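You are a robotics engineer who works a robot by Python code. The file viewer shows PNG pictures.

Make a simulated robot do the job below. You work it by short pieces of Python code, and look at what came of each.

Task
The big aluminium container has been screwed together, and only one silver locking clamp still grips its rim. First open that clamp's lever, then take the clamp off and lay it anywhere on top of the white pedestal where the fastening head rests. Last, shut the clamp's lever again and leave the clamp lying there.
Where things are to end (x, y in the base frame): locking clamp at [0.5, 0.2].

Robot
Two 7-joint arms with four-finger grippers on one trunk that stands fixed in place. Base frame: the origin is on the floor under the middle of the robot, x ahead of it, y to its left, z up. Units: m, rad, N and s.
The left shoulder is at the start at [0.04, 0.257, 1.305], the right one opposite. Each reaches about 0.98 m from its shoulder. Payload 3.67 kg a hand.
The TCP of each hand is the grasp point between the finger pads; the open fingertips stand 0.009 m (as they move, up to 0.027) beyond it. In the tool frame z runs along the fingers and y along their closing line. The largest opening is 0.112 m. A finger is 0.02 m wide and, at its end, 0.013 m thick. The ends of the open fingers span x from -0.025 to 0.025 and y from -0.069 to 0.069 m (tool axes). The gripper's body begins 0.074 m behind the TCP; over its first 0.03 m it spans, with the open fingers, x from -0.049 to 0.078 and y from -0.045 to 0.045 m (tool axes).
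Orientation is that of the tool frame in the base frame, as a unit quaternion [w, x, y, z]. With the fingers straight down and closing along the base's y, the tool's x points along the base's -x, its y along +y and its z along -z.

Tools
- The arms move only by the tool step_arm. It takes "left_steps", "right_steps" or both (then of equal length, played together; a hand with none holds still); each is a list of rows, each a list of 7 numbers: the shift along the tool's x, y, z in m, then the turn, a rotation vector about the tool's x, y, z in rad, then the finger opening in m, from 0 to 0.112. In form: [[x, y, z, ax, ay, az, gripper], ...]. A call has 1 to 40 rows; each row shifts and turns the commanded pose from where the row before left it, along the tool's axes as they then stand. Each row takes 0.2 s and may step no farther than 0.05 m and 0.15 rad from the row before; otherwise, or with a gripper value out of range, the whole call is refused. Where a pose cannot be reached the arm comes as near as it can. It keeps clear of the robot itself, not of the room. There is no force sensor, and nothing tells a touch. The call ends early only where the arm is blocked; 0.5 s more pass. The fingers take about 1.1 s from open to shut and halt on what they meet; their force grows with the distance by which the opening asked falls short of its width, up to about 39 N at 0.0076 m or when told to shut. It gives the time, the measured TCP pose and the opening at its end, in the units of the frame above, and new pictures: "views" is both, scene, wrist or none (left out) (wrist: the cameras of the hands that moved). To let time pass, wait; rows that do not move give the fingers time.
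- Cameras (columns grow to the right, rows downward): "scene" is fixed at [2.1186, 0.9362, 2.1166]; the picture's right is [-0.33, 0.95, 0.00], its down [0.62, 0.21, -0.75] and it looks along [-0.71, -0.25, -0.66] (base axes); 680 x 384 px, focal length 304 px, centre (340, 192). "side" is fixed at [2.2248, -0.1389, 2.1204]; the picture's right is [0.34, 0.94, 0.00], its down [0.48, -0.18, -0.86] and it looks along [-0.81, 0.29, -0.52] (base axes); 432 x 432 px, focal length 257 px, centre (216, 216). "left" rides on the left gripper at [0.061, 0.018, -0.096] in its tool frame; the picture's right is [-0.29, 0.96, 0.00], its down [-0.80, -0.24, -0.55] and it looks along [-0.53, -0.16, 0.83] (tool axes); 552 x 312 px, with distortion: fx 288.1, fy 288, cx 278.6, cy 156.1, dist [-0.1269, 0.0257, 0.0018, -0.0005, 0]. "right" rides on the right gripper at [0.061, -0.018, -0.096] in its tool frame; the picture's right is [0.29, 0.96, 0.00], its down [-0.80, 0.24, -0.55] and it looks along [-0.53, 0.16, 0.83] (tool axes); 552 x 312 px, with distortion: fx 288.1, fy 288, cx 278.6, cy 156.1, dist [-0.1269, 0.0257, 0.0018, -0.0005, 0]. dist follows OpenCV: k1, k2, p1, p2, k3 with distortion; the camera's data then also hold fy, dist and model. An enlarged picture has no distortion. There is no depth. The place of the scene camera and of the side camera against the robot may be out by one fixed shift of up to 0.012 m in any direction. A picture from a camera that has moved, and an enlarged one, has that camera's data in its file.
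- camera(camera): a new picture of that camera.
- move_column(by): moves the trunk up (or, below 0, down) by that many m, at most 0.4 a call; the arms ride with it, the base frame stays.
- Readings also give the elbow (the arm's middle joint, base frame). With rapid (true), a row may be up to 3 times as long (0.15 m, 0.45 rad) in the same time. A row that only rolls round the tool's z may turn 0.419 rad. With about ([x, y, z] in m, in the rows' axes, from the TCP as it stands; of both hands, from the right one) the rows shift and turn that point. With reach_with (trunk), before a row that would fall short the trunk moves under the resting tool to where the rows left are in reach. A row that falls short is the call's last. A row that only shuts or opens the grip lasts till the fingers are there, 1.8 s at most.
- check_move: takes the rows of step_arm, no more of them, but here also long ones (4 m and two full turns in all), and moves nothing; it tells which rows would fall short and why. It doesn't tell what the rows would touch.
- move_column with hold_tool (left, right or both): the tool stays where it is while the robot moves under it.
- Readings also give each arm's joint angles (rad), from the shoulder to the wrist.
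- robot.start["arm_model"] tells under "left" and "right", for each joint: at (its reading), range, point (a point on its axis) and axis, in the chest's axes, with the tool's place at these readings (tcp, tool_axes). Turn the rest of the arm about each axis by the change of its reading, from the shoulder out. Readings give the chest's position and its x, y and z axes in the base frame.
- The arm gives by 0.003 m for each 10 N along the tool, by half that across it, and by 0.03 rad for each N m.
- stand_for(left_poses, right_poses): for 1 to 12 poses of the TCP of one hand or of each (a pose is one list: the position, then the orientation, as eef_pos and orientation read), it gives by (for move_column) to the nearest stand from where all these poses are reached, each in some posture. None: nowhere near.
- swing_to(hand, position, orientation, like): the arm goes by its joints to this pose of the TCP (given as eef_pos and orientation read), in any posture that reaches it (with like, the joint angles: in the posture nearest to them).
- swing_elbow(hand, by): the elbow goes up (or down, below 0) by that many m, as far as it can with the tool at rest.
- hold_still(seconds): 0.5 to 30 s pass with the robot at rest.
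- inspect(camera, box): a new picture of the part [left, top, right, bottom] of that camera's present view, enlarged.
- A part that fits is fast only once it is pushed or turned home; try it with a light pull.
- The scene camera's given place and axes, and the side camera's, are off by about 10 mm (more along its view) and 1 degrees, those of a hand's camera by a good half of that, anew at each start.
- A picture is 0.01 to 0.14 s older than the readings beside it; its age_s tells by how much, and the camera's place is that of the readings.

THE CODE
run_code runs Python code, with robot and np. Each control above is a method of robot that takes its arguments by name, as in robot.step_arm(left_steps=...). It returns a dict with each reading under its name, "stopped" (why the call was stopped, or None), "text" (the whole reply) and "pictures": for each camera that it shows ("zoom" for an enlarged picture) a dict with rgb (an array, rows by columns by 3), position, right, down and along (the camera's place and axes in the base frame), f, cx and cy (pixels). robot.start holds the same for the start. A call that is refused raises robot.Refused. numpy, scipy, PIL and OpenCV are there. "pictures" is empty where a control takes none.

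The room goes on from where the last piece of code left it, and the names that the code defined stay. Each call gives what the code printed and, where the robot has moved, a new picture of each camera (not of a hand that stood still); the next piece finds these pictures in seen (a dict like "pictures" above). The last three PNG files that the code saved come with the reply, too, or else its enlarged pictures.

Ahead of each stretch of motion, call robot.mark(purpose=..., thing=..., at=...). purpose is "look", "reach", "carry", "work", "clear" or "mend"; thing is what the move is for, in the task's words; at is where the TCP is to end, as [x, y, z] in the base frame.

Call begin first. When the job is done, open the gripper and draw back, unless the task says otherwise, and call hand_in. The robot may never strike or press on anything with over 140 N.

Request:
begin()

```text
The code runs in /workdir/runs/start0.
time_s: 0.0
left_eef_pos: [0.4298, -0.0281, 1.5337]
left_orientation: [0.0, 0.0, 1.0, 0.0]
left_opening: 0.1123
left_joint angles: [2.428, 0.195, -1.552, 1.196, -0.805, 2.002, -1.957]
left_elbow: [0.2684, 0.2922, 1.5692]
right_eef_pos: [0.42, -0.4653, 1.4691]
right_orientation: [0.0, 0.0, 1.0, 0.001]
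right_opening: 0.112
right_joint angles: [0.07, 2.225, 0.384, 1.567, 2.278, -1.939, 0.244]
right_elbow: [0.0536, -0.5284, 1.5283]
trunk travel left (down, up): [-0.425, 0.089]
chest position: [0.0044, -0.002, 1.3041]
chest axes: [[1.0, 0.0, -0.0035], [0.0, 1.0, 0.0019], [0.0035, -0.0019, 1.0]]
at 0 s; pictures: scene, right, left, side
```

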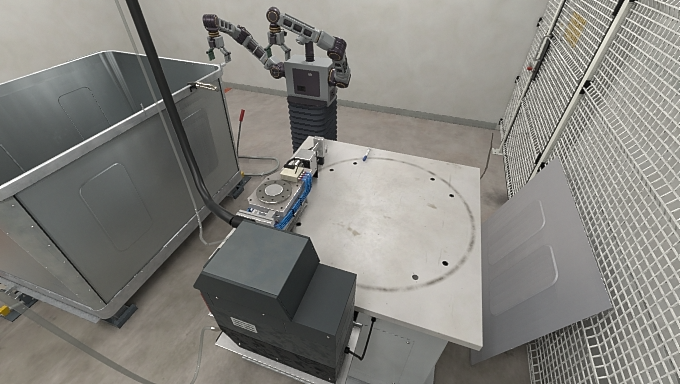

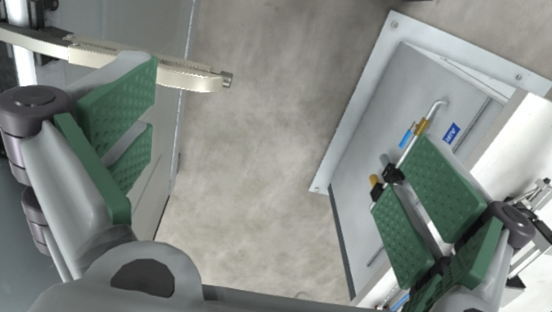

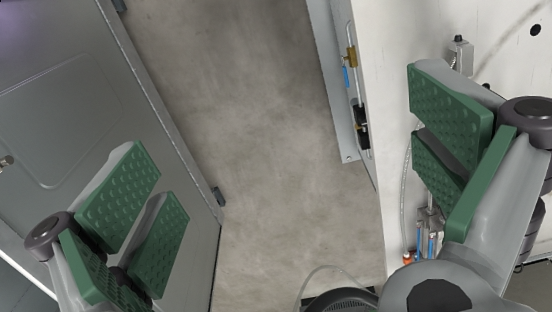

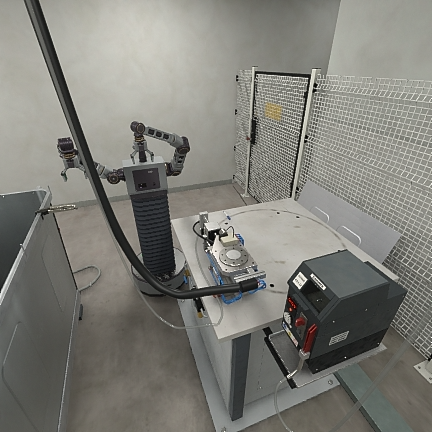

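```python
from PIL import Image
import cv2
def sv(p,name,s=1):
    im=Image.fromarray(p['rgb'])
    if s!=1: im=im.resize((int(im.width*s),int(im.height*s)),Image.LANCZOS)
    im.save(name)
print(robot.start.keys())
for k,p in robot.start['pictures'].items():
    print(k,{a:(b if a!='rgb' else b.shape) for a,b in p.items()})
z1=robot.inspect(camera='scene',box=[165,60,245,110])['pictures']['zoom']
z2=robot.inspect(camera='side',box=[25,185,95,235])['pictures']['zoom']
z3=robot.inspect(camera='right',box=[0,0,260,140])['pictures']['zoom']
for z in (z1,z2,z3): print({a:(b if a!='rgb' else b.shape) for a,b in z.items()})
print(robot.start['arm_model'])
```

```text
dict_keys(['stopped', 'text', 'time_s', 'left_eef_pos', 'left_orientation', 'left_opening', 'left_joint angles', 'left_elbow', 'right_eef_pos', 'right_orientation', 'right_opening', 'right_joint angles', 'right_elbow', 'trunk travel left (down, up)', 'chest position', 'chest axes', 'pictures', 'arm_model'])
scene {'position': array([2.1186, 0.9362, 2.1166]), 'right': array([-0.3265,  0.9452,  0.    ]), 'down': array([ 0.6206,  0.2144, -0.7542]), 'along': array([-0.7129, -0.2463, -0.6566]), 'f': 303.5, 'cx': 340.0, 'cy': 192.0, 'age_s': 0.109, 'rgb': (384, 680, 3)}
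right {'position': array([ 0.3581, -0.4847,  1.5659]), 'right': array([-0.2873,  0.9578,  0.0018]), 'down': array([0.7975, 0.2382, 0.5544]), 'along': array([ 0.5306,  0.1607, -0.8322]), 'f': 288.1, 'cx': 278.6, 'cy': 156.1, 'fy': 288.0, 'dist': array([-0.1269,  0.0257,  0.0018, -0.0005,  0.    ]), 'model': 'radial', 'age_s': 0.105, 'rgb': (312, 552, 3)}
left {'position': array([ 0.3702, -0.0109,  1.6301]), 'right': array([2.886e-01, 9.574e-01, 4.000e-04]), 'down': array([ 0.7983, -0.2409,  0.552 ]), 'along': array([ 0.5286, -0.159 , -0.8338]), 'f': 288.1, 'cx': 278.6, 'cy': 156.1, 'fy': 288.0, 'dist': array([-0.1269,  0.0257,  0.0018, -0.0005,  0.    ]), 'model': 'radial', 'age_s': 0.114, 'rgb': (312, 552, 3)}
side {'position': array([ 2.2248, -0.1389,  2.1204]), 'right': array([0.3432, 0.9393, 0.    ]), 'down': array([ 0.4838, -0.1768, -0.8572]), 'along': array([-0.8051,  0.2942, -0.515 ]), 'f': 257.4, 'cx': 216.0, 'cy': 216.0, 'age_s': 0.096, 'rgb': (432, 432, 3)}
{'position': array([2.1186, 0.9362, 2.1166]), 'right': array([-0.3265,  0.9452,  0.    ]), 'down': array([ 0.6206,  0.2144, -0.7542]), 'along': array([-0.7129, -0.2463, -0.6566]), 'f': 2330.8, 'cx': 1376.8, 'cy': 1013.8, 'age_s': 0.109, 'rgb': (384, 680, 3)}
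{'position': array([ 2.2248, -0.1389,  2.1204]), 'right': array([0.3432, 0.9393, 0.    ]), 'down': array([ 0.4838, -0.1768, -0.8572]), 'along': array([-0.8051,  0.2942, -0.515 ]), 'f': 1588.6, 'cx': 1178.7, 'cy': 253.0, 'age_s': 0.096, 'rgb': (432, 432, 3)}
{'position': array([ 0.3581, -0.4847,  1.5659]), 'right': array([-0.2873,  0.9578,  0.0018]), 'down': array([0.7975, 0.2382, 0.5544]), 'along': array([ 0.5306,  0.1607, -0.8322]), 'f': 520.7, 'cx': 585.6, 'cy': 333.6, 'age_s': 0.105, 'rgb': (315, 552, 3)}
{'left': {'at': [2.42688, 0.19618, -1.55107, 1.19642, -0.80425, 2.00224, -1.95564], 'range': [[-1.15192, 2.96706], [-0.40143, 2.56563], [-2.56563, 2.56563], [0.03491, 2.51327], [-2.86234, 2.86234], [-2.00713, 2.00713], [-3.00197, 3.00197]], 'point': [[0.0354, 0.1836, 0.0007], [0.0354, 0.259, 0.0006], [0.1029, 0.2797, 0.0789], [0.2641, 0.2963, 0.2668], [0.3253, 0.2064, 0.3413], [0.4173, -0.022, 0.4562], [0.4177, -0.0222, 0.4012]], 'axis': [[0.0, -1.0, 0.0019], [-0.7576, 0.0013, 0.6527], [-0.6402, -0.1963, -0.7427], [0.76, -0.0205, -0.6496], [-0.3387, 0.8406, -0.4228], [0.9268, 0.3757, 0.0045], [-0.006, 0.0029, 1.0]], 'slides': [False, False, False, False, False, False, False], 'tcp': [0.4187, -0.0226, 0.2347], 'tool_axes': [[-1.0, -0.0002, -0.006], [-0.0002, 1.0, -0.0029], [0.006, -0.0029, -1.0]]}, 'right': {'at': [0.06999, 2.22512, 0.38432, 1.56783, 2.27731, -1.93976, 0.24522], 'range': [[-1.15192, 2.96706], [-0.40143, 2.56563], [-2.56563, 2.56563], [0.03491, 2.51327], [-2.86234, 2.86234], [-2.00713, 2.00713], [-3.00197, 3.00197]], 'point': [[0.0354, -0.1786, 0.0014], [0.0354, -0.254, 0.0015], [0.0307, -0.3376, 0.0657], [0.0489, -0.5251, 0.2272], [0.1628, -0.5218, 0.2936], [0.408, -0.4603, 0.3931], [0.4084, -0.4604, 0.3381]], 'axis': [[0.0, -1.0, 0.0019], [-0.9973, -0.0001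, -0.0734], [-0.0447, -0.7923, 0.6085], [-0.4279, 0.5656, 0.705], [0.9026, 0.2265, 0.3661], [0.2417, -0.9703, 0.0043], [0.0068, -0.0028, -1.0]], 'slides': [False, False, False, False, False, False, False], 'tcp': [0.4095, -0.4609, 0.1716], 'tool_axes': [[-1.0, 0.001, -0.0068], [0.001, 1.0, -0.0027], [0.0068, -0.0028, -1.0]]}}
at 0 s; pictures: 002_zoom.png, 003_zoom.png, 004_zoom.png
```

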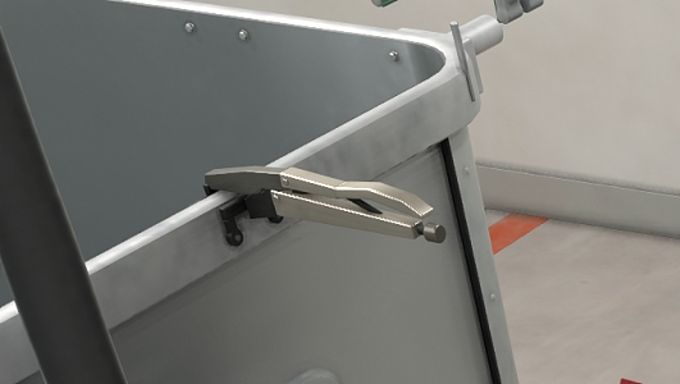

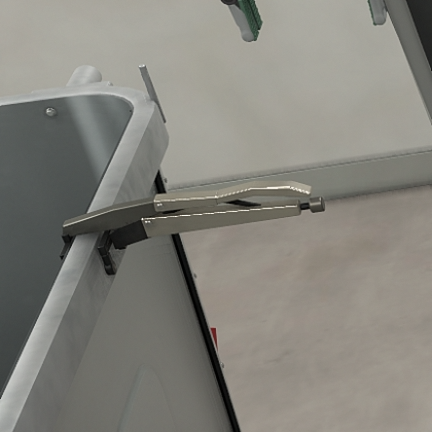

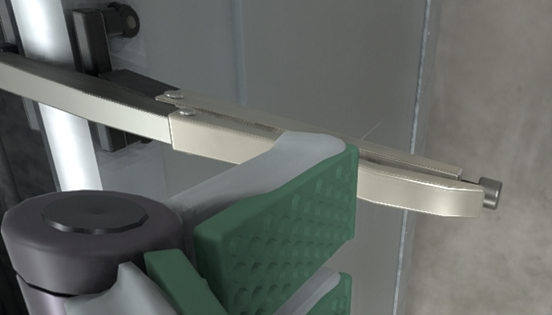

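```python
Z={}
def zoom(cam,box,name=None,s=1):
    z=robot.inspect(camera=cam,box=box)['pictures']['zoom']
    if name:
        Z[name]=z; sv(z,name+'.png',s)
    return z
zoom('scene',[185,74,225,97],'a',1.6)
zoom('side',[33,190,83,225],'b',2.2)
zoom('right',[0,10,130,90],'c',2)
```

```text
at 0 s; pictures: a.png, b.png, c.png
```

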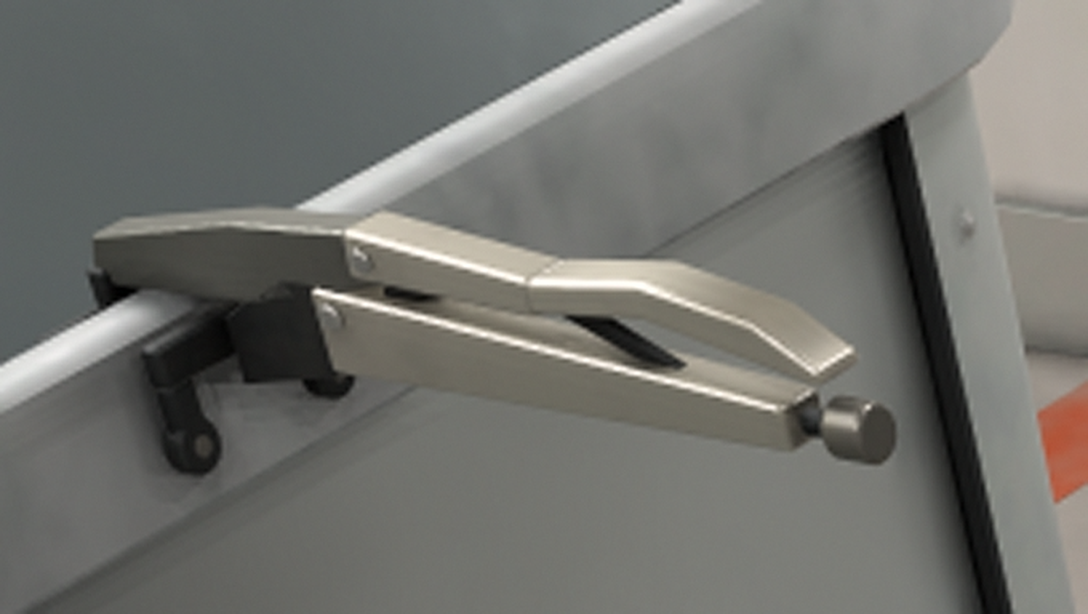

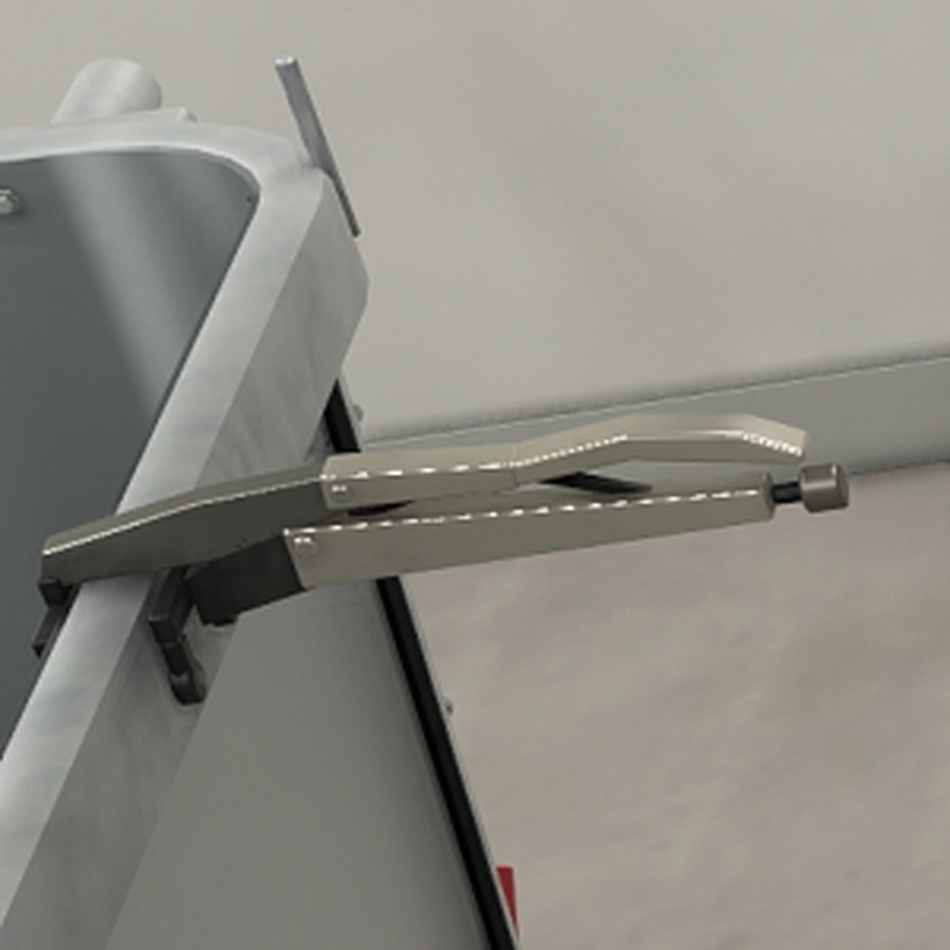

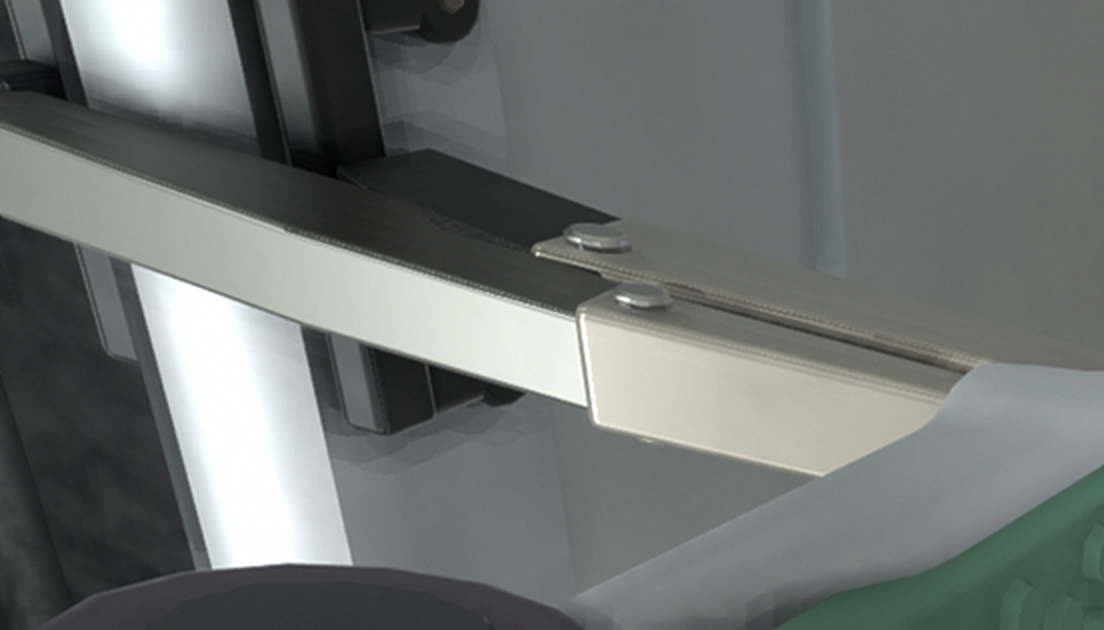

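```python
zoom('right',[130,40,250,110],'d',2)
zoom('scene',[260,110,420,210],'e',1.6)
zoom('side',[160,185,290,300],'f',2.2)
```

```text
at 0 s; pictures: d.png, e.png, f.png
```

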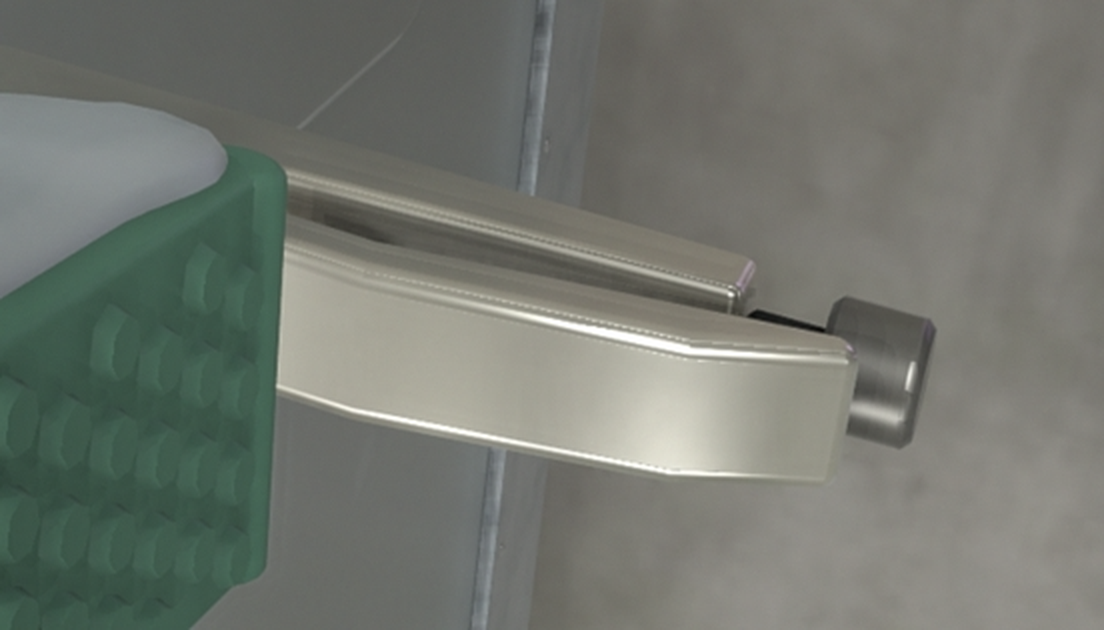

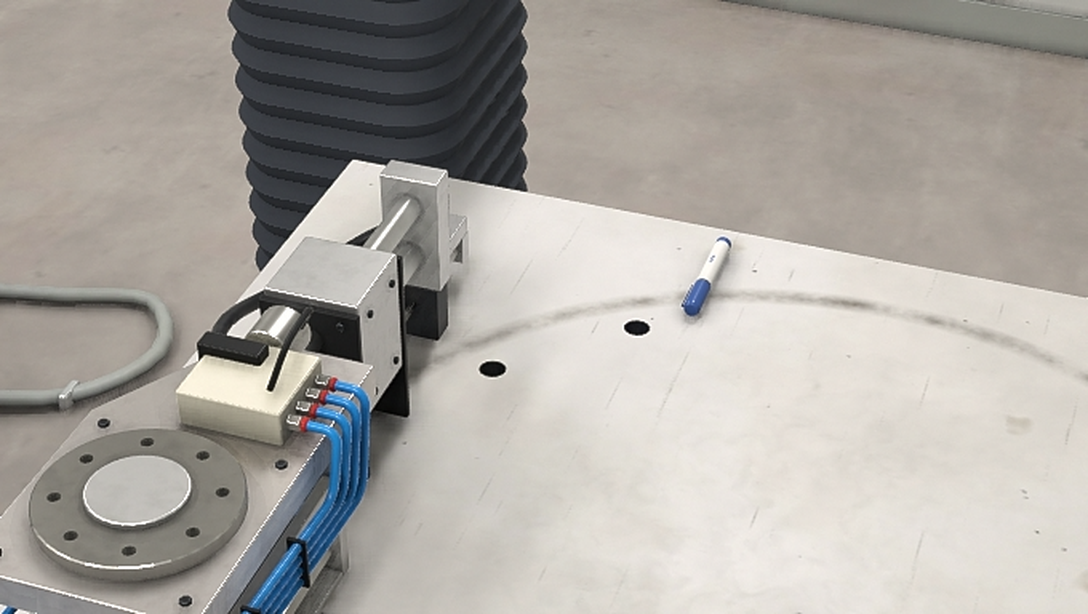

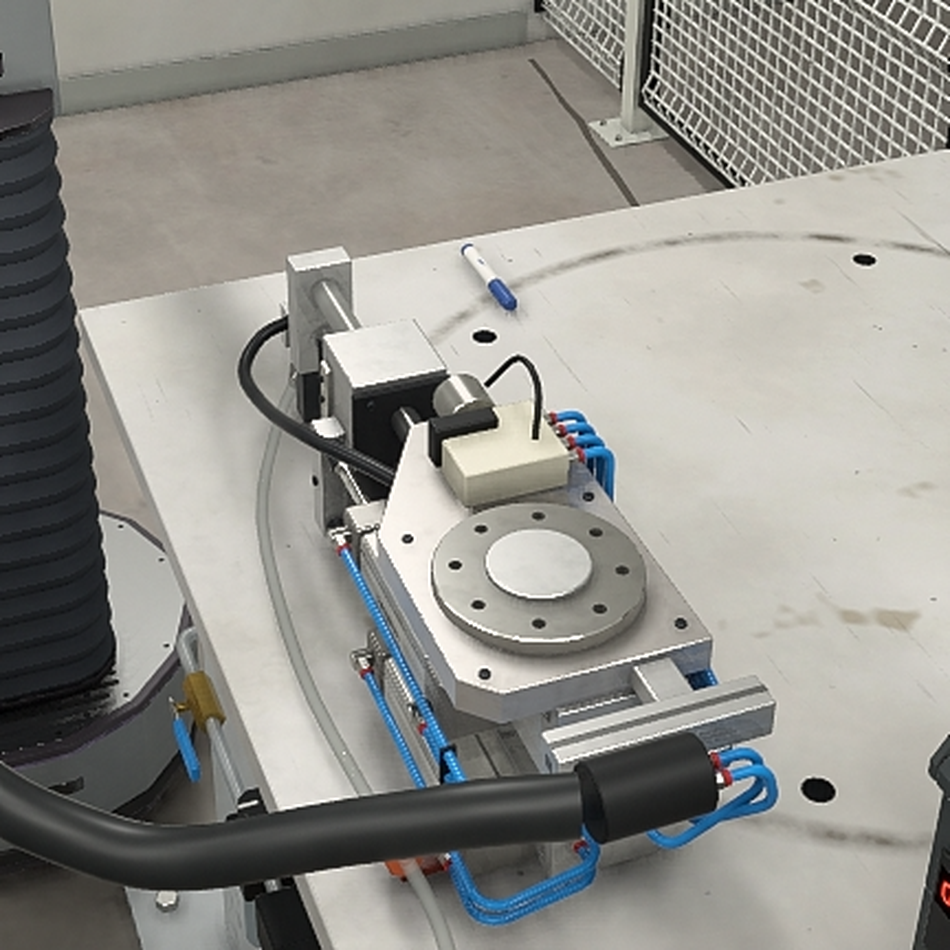

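```python
np.set_printoptions(precision=4,suppress=True,linewidth=150)
def ray(p,u,v,s=1):
    u=(u+0.5)/s-0.5; v=(v+0.5)/s-0.5
    if 'dist' in p and p.get('dist') is not None:
        K=np.array([[p['f'],0,p['cx']],[0,p.get('fy',p['f']),p['cy']],[0,0,1]])
        x,y=cv2.undistortPoints(np.array([[[u,v]]],float),K,np.array(p['dist']))[0,0]
    else:
        x=(u-p['cx'])/p['f']; y=(v-p['cy'])/p['f']
    d=x*np.array(p['right'])+y*np.array(p['down'])+np.array(p['along'])
    return np.array(p['position']),d/np.linalg.norm(d)
def tri(*rs):
    A=np.zeros((3,3));b=np.zeros(3)
    for o,d in rs:
        M=np.eye(3)-np.outer(d,d);A+=M;b+=M@o
    X=np.linalg.solve(A,b)
    return X,np.array([np.linalg.norm(np.cross(X-o,d)) for o,d in rs])
def onpl(r,ax,val):
    o,d=r; return o+d*(val-o[ax])/d[ax]
def proj(p,X,s=1):
    X=np.atleast_2d(X)-p['position']
    c=np.stack([X@p['right'],X@p['down'],X@p['along']],1)
    x=c[:,0]/c[:,2];y=c[:,1]/c[:,2]
    if 'dist' in p and p.get('dist') is not None:
        k1,k2,p1,p2,k3=p['dist'];r2=x*x+y*y;f=1+k1*r2+k2*r2*r2
        x,y=x*f+2*p1*x*y+p2*(r2+2*x*x),y*f+p1*(r2+2*y*y)+2*p2*x*y
    return np.stack([(x*p['f']+p['cx']+0.5)*s-0.5,(y*p['f']+p['cy']+0.5)*s-0.5],1)
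A=lambda u,v:ray(Z['a'],u,v,1.6);B=lambda u,v:ray(Z['b'],u,v,2.2);C=lambda u,v:ray(Z['c'],u,v,2);D=lambda u,v:ray(Z['d'],u,v,2)
E=lambda u,v:ray(Z['e'],u,v,1.6);F=lambda u,v:ray(Z['f'],u,v,2.2)
print('lever rivet',tri(A(360,259),B(339,490)), tri(A(360,259),B(339,490),C(642,294)))
print('handle rivet',tri(A(331,316),B(305,543)),tri(A(331,316),B(305,543),C(597,235)))
print('knob',tri(A(858,429),B(825,488)),tri(A(858,429),B(825,488),D(880,372)))
print('lever tip',tri(A(835,362),B(805,441)),tri(A(835,362),B(805,441),D(842,420)))
print('jaw tip',tri(A(95,240),B(44,553)))
print('table corner',tri(E(353,160),F(77,310)))
print('hole',tri(E(492,369),F(484,337)))
print('pen',tri(E(692,311),F(511,304)),tri(E(725,241),F(467,247)))
print('post top',tri(E(381,177),F(296,271)),tri(E(447,170),F(345,247)))
print('flange',tri(E(137,490),F(538,563)))
S=robot.start['pictures']
zoom('left',[0,130,60,190],'g',1.5)
zoom('left',[380,0,552,120],'h',2)
zoom('scene',[190,0,360,96],'i',1.6)
```

```text
lever rivet (array([ 0.5131, -0.6378,  1.3181]), array([0.0027, 0.0027])) (array([ 0.4694, -0.66  ,  1.2966]), array([0.0158, 0.0093, 0.0085]))
handle rivet (array([ 0.5138, -0.6529,  1.3011]), array([0.0028, 0.0028])) (array([ 0.4692, -0.6762,  1.2787]), array([0.0159, 0.0097, 0.0083]))
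knob (array([ 0.5048, -0.4976,  1.2877]), array([0.0027, 0.0027])) (array([ 0.474 , -0.5108,  1.2726]), array([0.0113, 0.0072, 0.006 ]))
lever tip (array([ 0.5046, -0.4992,  1.3059]), array([0.0022, 0.0022])) (array([ 0.474 , -0.5123,  1.2912]), array([0.011 , 0.007 , 0.0058]))
jaw tip (array([ 0.512 , -0.7269,  1.3111]), array([0.003, 0.003]))
table corner (array([0.4318, 0.1229, 1.0178]), array([0.0004, 0.0004]))
hole (array([0.8456, 0.4493, 1.1286]), array([0.0278, 0.0278]))
pen (array([0.6061, 0.5717, 1.0297]), array([0.0021, 0.0021])) (array([0.4753, 0.571 , 1.0321]), array([0.0017, 0.0017]))
post top (array([0.7256, 0.2924, 1.1969]), array([0.0008, 0.0008])) (array([0.7018, 0.3497, 1.2007]), array([0.0004, 0.0004]))
flange (array([1.2426, 0.3197, 1.2323]), array([0.0015, 0.0015]))
at 0 s; pictures: g.png, h.png, i.png
```

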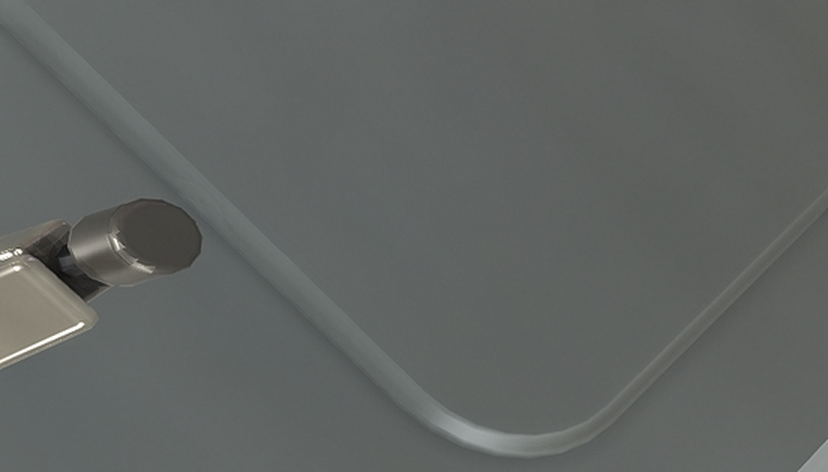

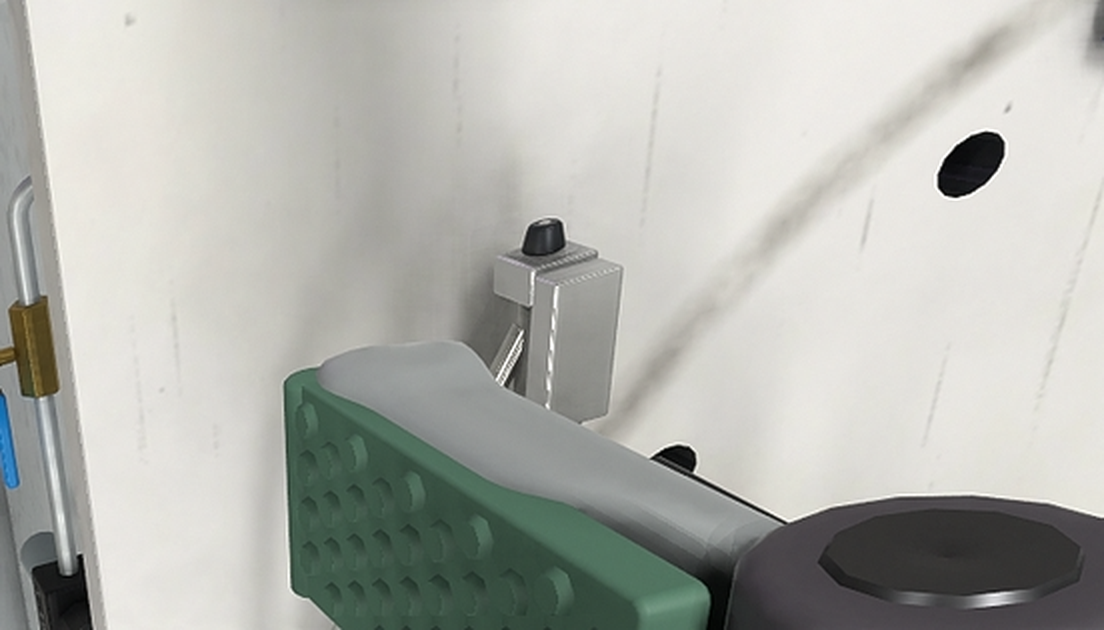

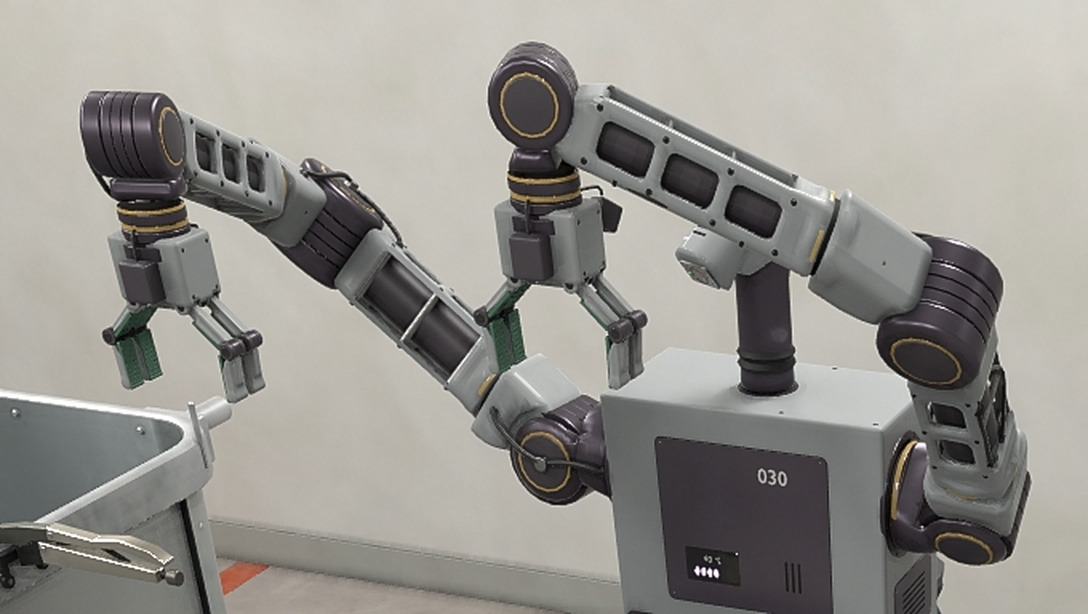

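```python
G=lambda u,v:ray(Z['g'],u,v,1.5)
print('knob LR',tri(G(138,242),D(880,372)))
print('tip LR',tri(G(63,290),D(842,420)))
zoom('scene',[200,35,240,68],'j',1.6)
zoom('scene',[258,35,300,66],'k',1.6)
zoom('side',[52,150,92,190],'l',2.2)
def tips(pos):
    return np.array([[pos[0]+sx*0.025,pos[1]+sy*yy,pos[2]-0.009] for sx in(1,-1) for sy in (-1,1) for yy in(0.056,0.069)])
print(proj(Z['j'],tips(robot.start['right_eef_pos']),1.6))
print(proj(Z['k'],tips(robot.start['left_eef_pos']),1.6))
print(proj(Z['l'],tips(robot.start['right_eef_pos']),2.2))
```

```text
knob LR (array([ 0.4681, -0.5081,  1.2794]), array([0.0025, 0.0025]))
tip LR (array([ 0.4687, -0.51  ,  1.2956]), array([0.0022, 0.0022]))
[[410.2847 484.4436]
 [379.1487 480.4465]
 [682.756  519.4225]
 [714.8809 523.5466]
 [497.792  440.6564]
 [467.0663 436.799 ]
 [766.5981 474.4025]
 [798.282  478.3801]]
[[366.01   460.7315]
 [328.0348 456.2075]
 [698.7809 500.3749]
 [738.0685 505.0553]
 [445.3142 411.2405]
 [407.9288 406.8879]
 [772.8107 449.3691]
 [811.4629 453.8691]]
[[324.2568 730.9651]
 [270.9262 737.5165]
 [773.7421 675.7483]
 [824.7841 669.4781]
 [347.1153 663.802 ]
 [295.1014 670.0466]
 [785.7294 611.1438]
 [835.5624 605.1611]]
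at 0 s; pictures: j.png, k.png, l.png
```

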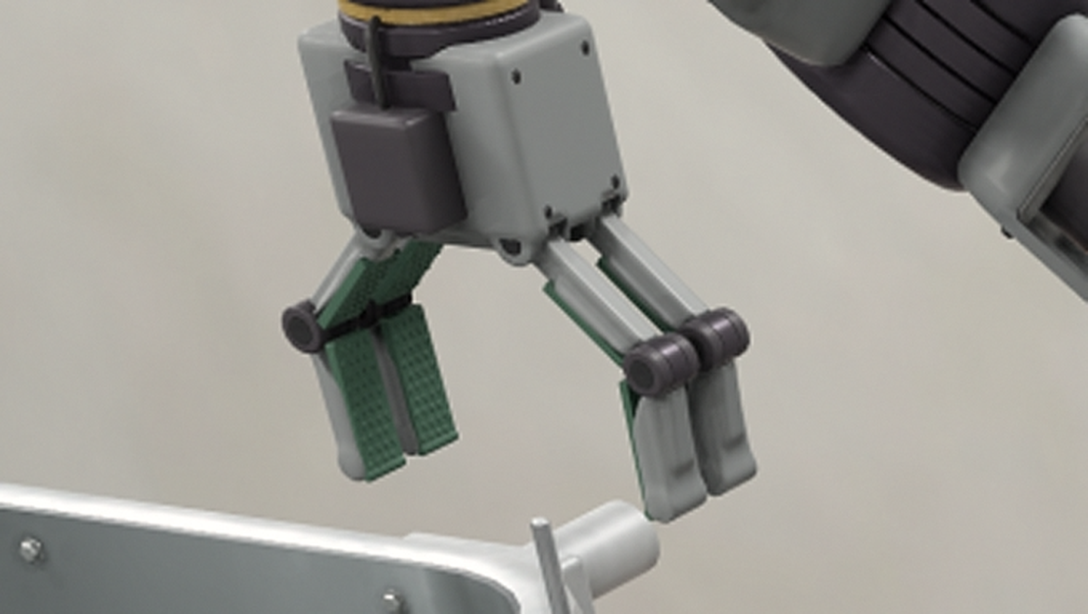

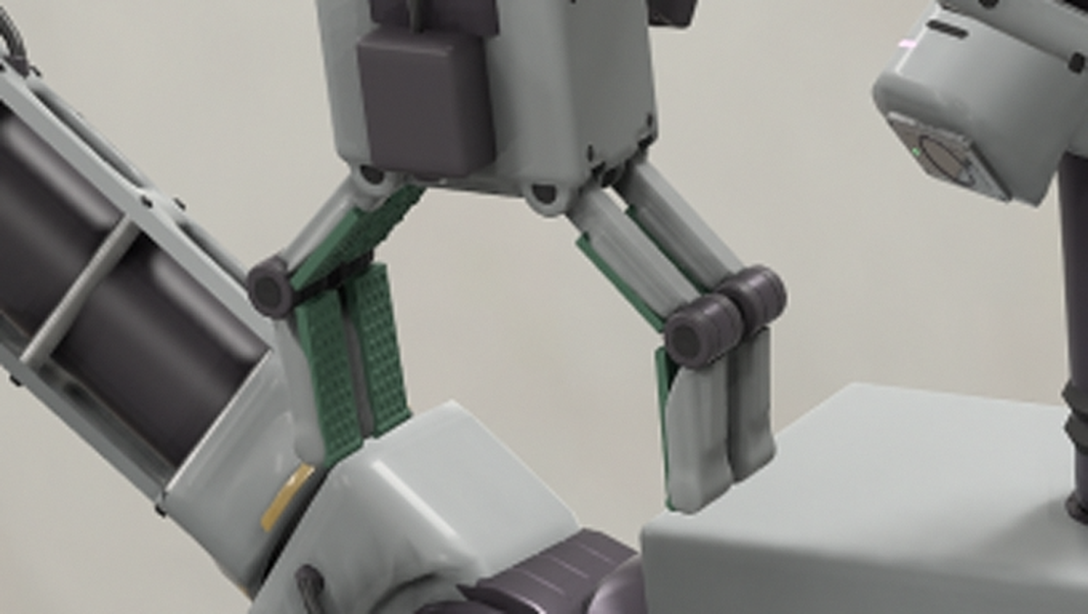

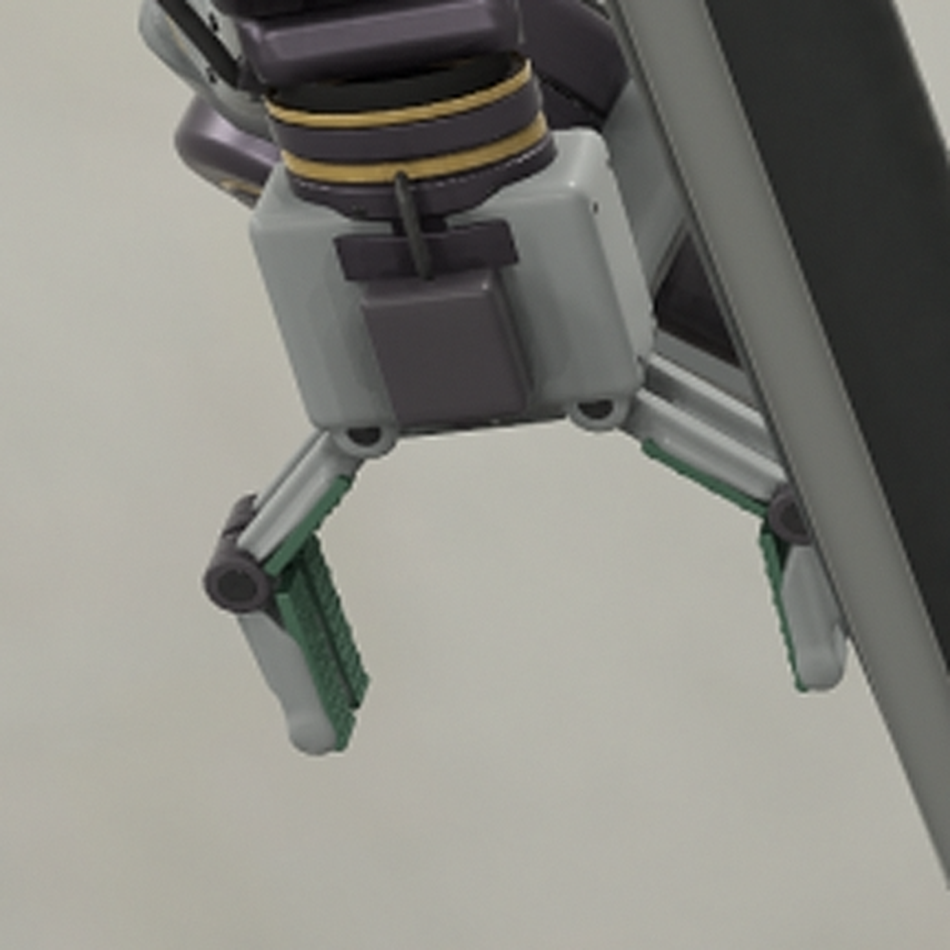

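```python
zoom('side',[120,135,165,180],'m',2.2)
print(proj(Z['m'],tips(robot.start['left_eef_pos']),2.2))
zoom('right',[420,60,552,260],'n',2)
zoom('left',[300,0,552,312],'o',2)
```

```text
[[298.8108 605.9718]
 [256.9556 610.7124]
 [651.9637 565.9735]
 [692.11   561.4264]
 [285.5687 557.31  ]
 [244.6293 561.8393]
 [631.155  519.0762]
 [670.4594 514.7278]]
at 0 s; pictures: m.png, n.png, o.png
```

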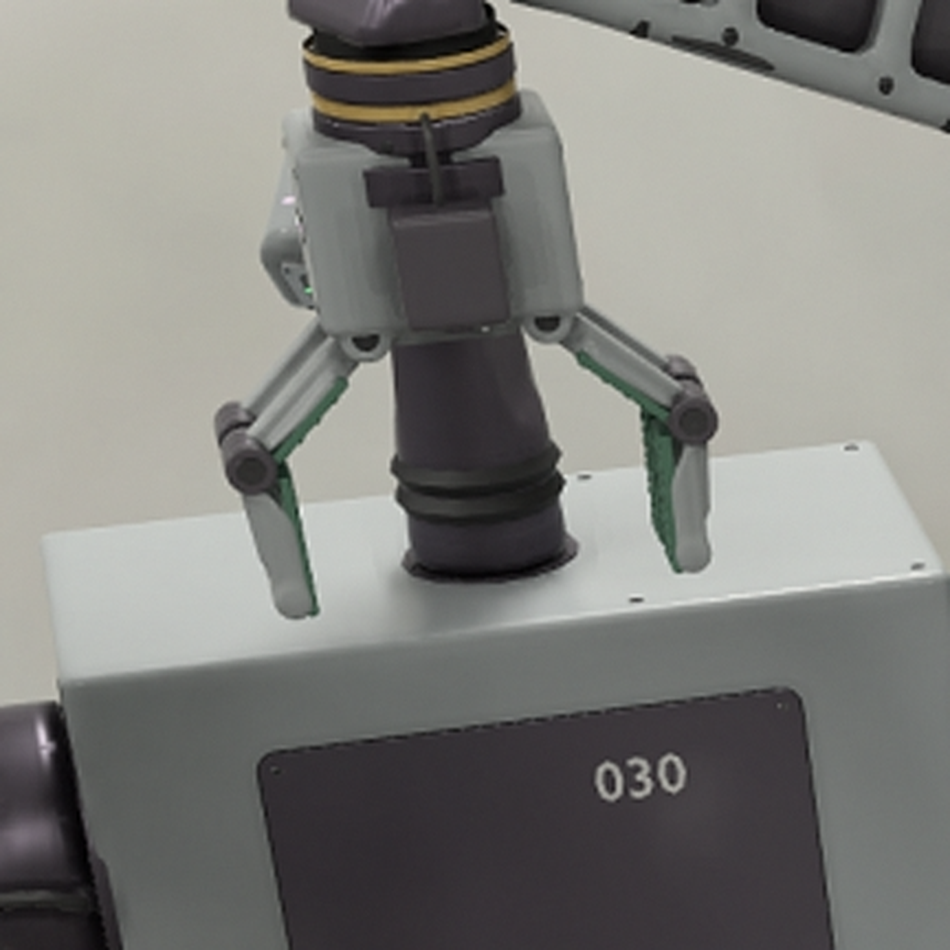

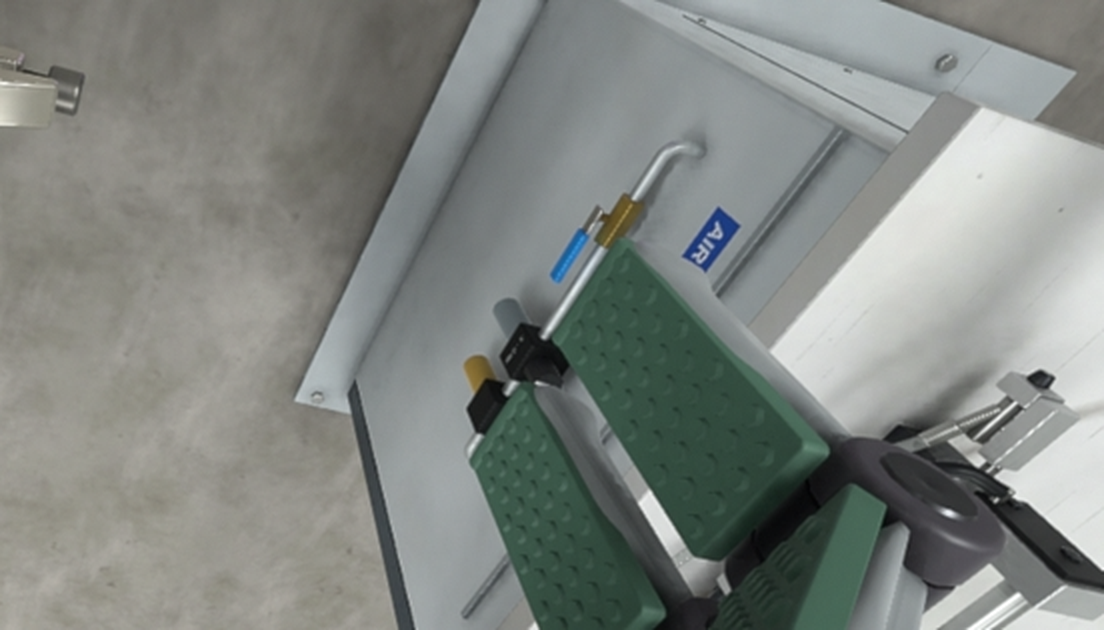

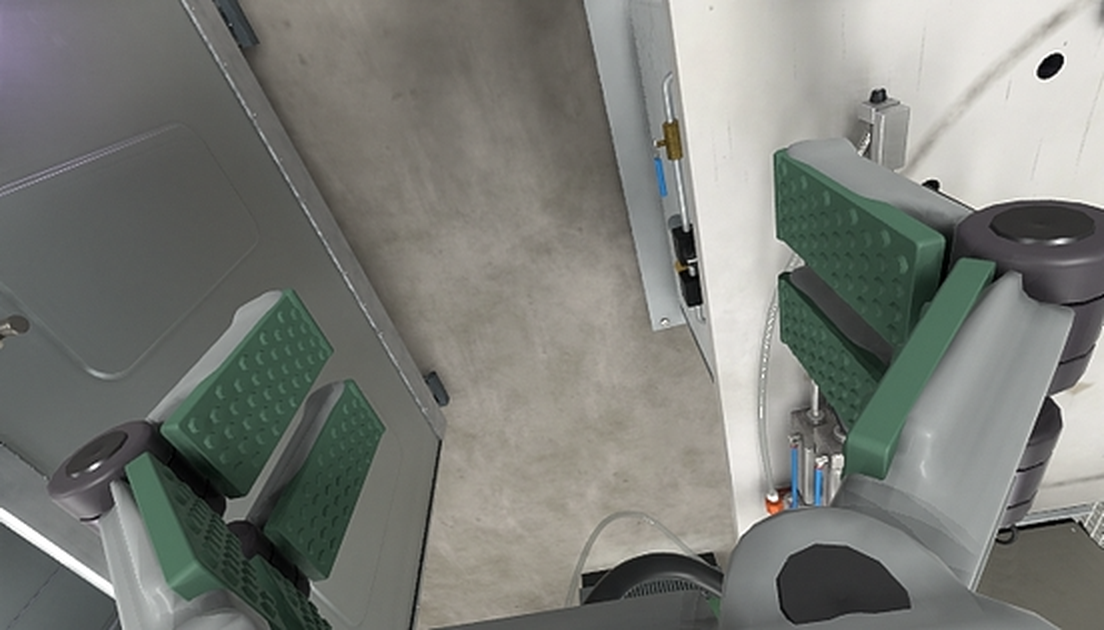

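```python
from scipy.optimize import least_squares
from scipy.spatial.transform import Rotation as Rot
SC={'a':1.6,'b':2.2,'c':2,'d':2,'e':1.6,'f':2.2,'g':1.5,'h':2,'i':1.6,'j':1.6,'k':1.6,'l':2.2,'m':2.2,'n':2,'o':2}
CAM={'a':'scene','b':'side','c':'right','d':'right','e':'scene','f':'side','g':'left','h':'left','i':'scene','j':'scene','k':'scene','l':'side','m':'side','n':'right','o':'left'}
cams=['scene','side','left','right']
def corr(p,c):
    # c: rotvec(3) & shift(3) in the camera's own axes
    M=np.stack([p['right'],p['down'],p['along']],1)
    M2=M@Rot.from_rotvec(c[:3]).as_matrix()
    q=dict(p);q['position']=p['position']+M@c[3:];q['right'],q['down'],q['along']=M2.T
    return q
def q2R(q): return Rot.from_quat([q[1],q[2],q[3],q[0]]).as_matrix()
def R2q(R):
    q=Rot.from_matrix(R).as_quat(); return [q[3],q[0],q[1],q[2]]
def tp(h,v,st=robot.start): return np.array(st[h+'_eef_pos'])+q2R(st[h+'_orientation'])@np.array(v)
known=[('j',370,480,tp('right',[-.025,-.056,.009])),('j',458,437,tp('right',[.025,-.056,.009])),('j',648,516,tp('right',[-.025,.056,.009])),
('k',326,464,tp('left',[-.025,-.056,.009])),('k',411,415,tp('left',[.025,-.056,.009])),('k',668,507,tp('left',[-.025,.056,.009])),
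('l',345,750,tp('right',[-.025,-.056,.009])),('l',368,683,tp('right',[.025,-.056,.009])),('l',800,690,tp('right',[-.025,.056,.009])),
('m',317,613,tp('left',[-.025,-.056,.009])),('m',675,571,tp('left',[-.025,.056,.009])),
('d',287,165,tp('right',[.025,-.056,.009])),('d',264,580,tp('right',[.005,-.056,.009])),
('n',625,238,tp('right',[.025,.056,.009])),('n',550,340,tp('right',[.005,.056,.009])),('n',524,384,tp('right',[-.005,.056,.009])),('n',468,461,tp('right',[-.025,.056,.009])),
('o',776,151,tp('left',[.025,.056,.009])),('o',777,236,tp('left',[.005,.056,.009])),('o',779,273,tp('left',[-.005,.056,.009])),('o',780,338,tp('left',[-.025,.056,.009])),
('o',291,289,tp('left',[.025,-.056,.009])),('o',334,350,tp('left',[.005,-.056,.009])),('o',355,379,tp('left',[-.005,-.056,.009])),('o',385,429,tp('left',[-.025,-.056,.009]))]
for k in known: print(k[0],k[1:3],proj(Z[k[0]],k[3],SC[k[0]])[0].round(0))
free={'knob':[('a',858,429),('b',825,488),('d',880,372),('g',138,242)],
'tip':[('a',835,362),('b',805,441),('d',842,420),('g',63,290)],
'corner':[('e',353,160),('f',77,310),('n',978,107)],
'hole':[('e',636,327),('f',484,337),('h',971,164)],
'nose':[('h',545,222),('n',1042,374)],
'pen1':[('e',692,311),('f',511,304)],'pen2':[('e',725,241),('f',467,247)],
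'flange':[('e',137,490),('f',538,563)],'post':[('e',447,170),('f',345,247)],
'lriv+':[('a',360,259),('b',339,490)],'hriv+':[('a',331,316),('b',305,543)],'jaw':[('a',95,240),('b',44,553)]}
names=list(free)
X0=np.array([tri(*[ray(Z[n],u,v,SC[n]) for n,u,v in free[k]])[0] for k in names])
def res(x):
    c=dict(zip(cams,x[:24].reshape(4,6)));X=x[24:].reshape(-1,3);r=[]
    def e(n,u,v,P,sig):
        p=corr(Z[n],c[CAM[n]]);d=np.linalg.norm(P-p['position'])
        return (proj(p,P,SC[n])[0]-[u,v])/SC[n]/p['f']*d/sig
    for n,u,v,P in known: r+=list(e(n,u,v,P,0.0015))
    for k,P in zip(names,X):
        for n,u,v in free[k]: r+=list(e(n,u,v,P,0.001))
    for k in cams:
        f=1 if k in('scene','side') else 0.5
        r+=list(c[k][:3]/(0.012*f))+list(c[k][3:]/(0.008 if f==1 else 0.003))
    return np.array(r)
sol=least_squares(res,np.r_[np.zeros(24),X0.ravel()])
CC=dict(zip(cams,sol.x[:24].reshape(4,6)));print(CC);print(sol.fun.round(1))
for k,P in zip(names,sol.x[24:].reshape(-1,3)):print(k,P)
```

```text
j (370, 480) [410. 485.]
j (458, 437) [498. 441.]
j (648, 516) [683. 519.]
k (326, 464) [366. 461.]
k (411, 415) [445. 411.]
k (668, 507) [699. 500.]
l (345, 750) [324. 731.]
l (368, 683) [347. 664.]
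l (800, 690) [774. 675.]
m (317, 613) [299. 606.]
m (675, 571) [652. 566.]
d (287, 165) [253. 129.]
d (264, 580) [233. 546.]
n (625, 238) [619. 231.]
n (550, 340) [551. 334.]
n (524, 384) [521. 380.]
n (468, 461) [467. 461.]
o (776, 151) [778. 118.]
o (777, 236) [781. 209.]
o (779, 273) [783. 249.]
o (780, 338) [785. 318.]
o (291, 289) [287. 263.]
o (334, 350) [330. 330.]
o (355, 379) [350. 359.]
o (385, 429) [384. 411.]
{'scene': array([ 0.0035,  0.0089, -0.0029, -0.0037,  0.0029,  0.0021]), 'side': array([-0.0015, -0.0046,  0.0039, -0.0024, -0.0039,  0.0095]), 'left': array([-0.    ,  0.0047,  0.0004, -0.0008, -0.0053, -0.0024]), 'right': array([-0.0013,  0.0004,  0.0005, -0.0012, -0.001 , -0.0018])}
[-0.   0.3  0.   0.3 -1.1  0.3  0.9 -0.1 -0.3 -0.1 -0.9 -0.4  0.3 -0.4  0.3 -0.6 -0.8 -0.1  0.6 -0.2 -0.3 -0.2  0.3 -0.   0.3 -0.3 -0.5 -0.1  0.4
 -0.2 -0.  -0.1  0.3  0.3 -0.5 -0.3 -0.1 -0.1 -0.2 -0.   0.2  0.   0.2 -0.5  0.1 -0.  -0.4 -0.2  0.3 -0.2  0.2  0.  -0.3 -0.9 -0.8  0.1  0.6 -0.4
  0.6  0.5  0.4  0.7 -0.1  0.1 -0.7  0.6 -0.3 -0.   0.1  0.2  0.2 -0.   0.2  0.8 -0.8 -0.4  0.2  0.1 -0.  -0.1 -0.   0.1  0.1 -1.   0.2  1.   0.
 -0.   0.   0.   0.  -0.1  0.   0.1 -0.1  0.7 -0.2 -0.8  0.  -0.3  0.1  0.3  0.  -0.3  0.1  0.3  0.  -0.4  0.1  0.4  0.3  0.7 -0.2 -0.5  0.4  0.3
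 -0.1 -0.4  0.3 -0.3 -0.5  1.2 -0.   0.8  0.1 -0.3 -1.8 -0.8 -0.2  0.1  0.1 -0.4 -0.3 -0.6]
knob [ 0.4672 -0.5106  1.2736]
tip [ 0.4674 -0.5118  1.2915]
corner [0.3892 0.1186 0.9968]
hole [0.6037 0.5262 0.9989]
nose [0.5612 0.3197 1.0354]
pen1 [0.5662 0.5749 1.0076]
pen2 [0.4313 0.5746 1.0095]
flange [1.2229 0.318  1.2192]
post [0.6698 0.3489 1.1852]
lriv+ [ 0.4753 -0.6532  1.304 ]
hriv+ [ 0.4754 -0.6688  1.2864]
jaw [ 0.4728 -0.7444  1.2963]
at 0 s; pictures: none, as the robot has not moved
```

```python
def cr(n,u,v): return ray(corr(Z[n],CC[CAM[n]]),u,v,SC[n])
xs=0.4745
prof={'lever top':[(346,232),(530,280),(632,281),(752,325),(812,375)],'lever bot':[(350,278),(530,312),(625,313),(740,350),(808,385)],
'handle':[(313,290),(790,410),(790,450),(335,375)],'fixjaw':[(228,320),(245,382),(330,378),(290,290)],'movjaw':[(95,240),(215,228),(345,235),(95,280),(250,305)]}
for k,l in prof.items():
    print(k,[onpl(cr('a',u,v),0,xs)[1:].round(4).tolist() for u,v in l])
prof={'lever top':[(323,476),(512,463),(628,437),(735,432),(803,452)],'lever bot':[(327,510),(515,487),(632,461),(735,460),(800,465)],
'handle':[(285,532),(765,491),(768,520),(305,590)],'fixjaw':[(187,580),(205,625),(300,592)],'movjaw':[(44,553),(185,505),(320,480),(60,588)]}
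for k,l in prof.items():
    print(k,[onpl(cr('b',u,v),0,xs)[1:].round(4).tolist() for u,v in l])
print('foot outer +x',tri(cr('a',203,446),cr('b',196,685)))
print('bar +x end',tri(cr('a',145,350),cr('b',150,618)))
print('lever front top corners', onpl(cr('c',580,312),2,1.311),onpl(cr('c',594,425),2,1.311))
print('lever tip corners', onpl(cr('d',853,352),2,1.2925),onpl(cr('d',830,482),2,1.2925))
print('lever hump corners', onpl(cr('d',690,350),2,1.305),onpl(cr('d',665,476),2,1.305),onpl(cr('d',370,275),2,1.31),onpl(cr('d',350,413),2,1.31))
print('rivets -x',onpl(cr('c',642,294),2,1.304),onpl(cr('c',597,235),2,1.2864))
print('handle top front -x',onpl(cr('c',535,250),2,1.2935),'tail',onpl(cr('d',733,292),2,1.281))
print('movjaw',onpl(cr('c',285,230),2,1.308),onpl(cr('c',300,325),2,1.308))
zoom('right',[0,0,70,75],'p',2);SC['p']=2;CAM['p']='right'
zoom('side',[33,204,55,226],'q',2.2);SC['q']=2.2;CAM['q']='side'
zoom('scene',[186,80,204,94],'r',1.6);SC['r']=1.6;CAM['r']='scene'
```

```text
lever top [[-0.6562, 1.3104], [-0.5992, 1.3049], [-0.5655, 1.3091], [-0.5301, 1.302], [-0.5148, 1.2906]]
lever bot [[-0.6595, 1.2974], [-0.6023, 1.2958], [-0.5708, 1.2998], [-0.5362, 1.2945], [-0.517, 1.2876]]
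handle [[-0.6733, 1.2923], [-0.5251, 1.2797], [-0.5287, 1.2682], [-0.6747, 1.2687]]
fixjaw [[-0.7057, 1.2797], [-0.7066, 1.2623], [-0.6768, 1.2675], [-0.6812, 1.2912]]
movjaw [[-0.7429, 1.2968], [-0.7002, 1.3057], [-0.6568, 1.3095], [-0.7474, 1.2852], [-0.6965, 1.2851]]
lever top [[-0.6564, 1.3102], [-0.6003, 1.3043], [-0.5633, 1.3074], [-0.5308, 1.3031], [-0.5122, 1.2915]]
lever bot [[-0.6591, 1.2973], [-0.602, 1.2951], [-0.5646, 1.2981], [-0.5336, 1.2925], [-0.5144, 1.2867]]
handle [[-0.6736, 1.2916], [-0.5277, 1.2789], [-0.5297, 1.2675], [-0.6744, 1.2687]]
fixjaw [[-0.7069, 1.2794], [-0.707, 1.2615], [-0.6761, 1.2683]]
movjaw [[-0.7438, 1.2975], [-0.6988, 1.3072], [-0.6577, 1.3089], [-0.7435, 1.2838]]
foot outer +x (array([ 0.4926, -0.7105,  1.2497]), array([0.001, 0.001]))
bar +x end (array([ 0.4982, -0.7138,  1.2791]), array([0.0001, 0.0001]))
lever front top corners [ 0.4596 -0.6555  1.311 ] [ 0.4751 -0.6557  1.311 ]
lever tip corners [ 0.4583 -0.5119  1.2925] [ 0.475  -0.5116  1.2925]
lever hump corners [ 0.4587 -0.5283  1.305 ] [ 0.4744 -0.5289  1.305 ] [ 0.4585 -0.562   1.31  ] [ 0.4748 -0.563   1.31  ]
rivets -x [ 0.4574 -0.6517  1.304 ] [ 0.4574 -0.668   1.2864]
handle top front -x [ 0.4595 -0.672   1.2935] tail [ 0.4595 -0.5282  1.281 ]
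movjaw [ 0.4609 -0.6935  1.308 ] [ 0.4735 -0.6943  1.308 ]
at 0 s; pictures: p.png, q.png, r.png
```

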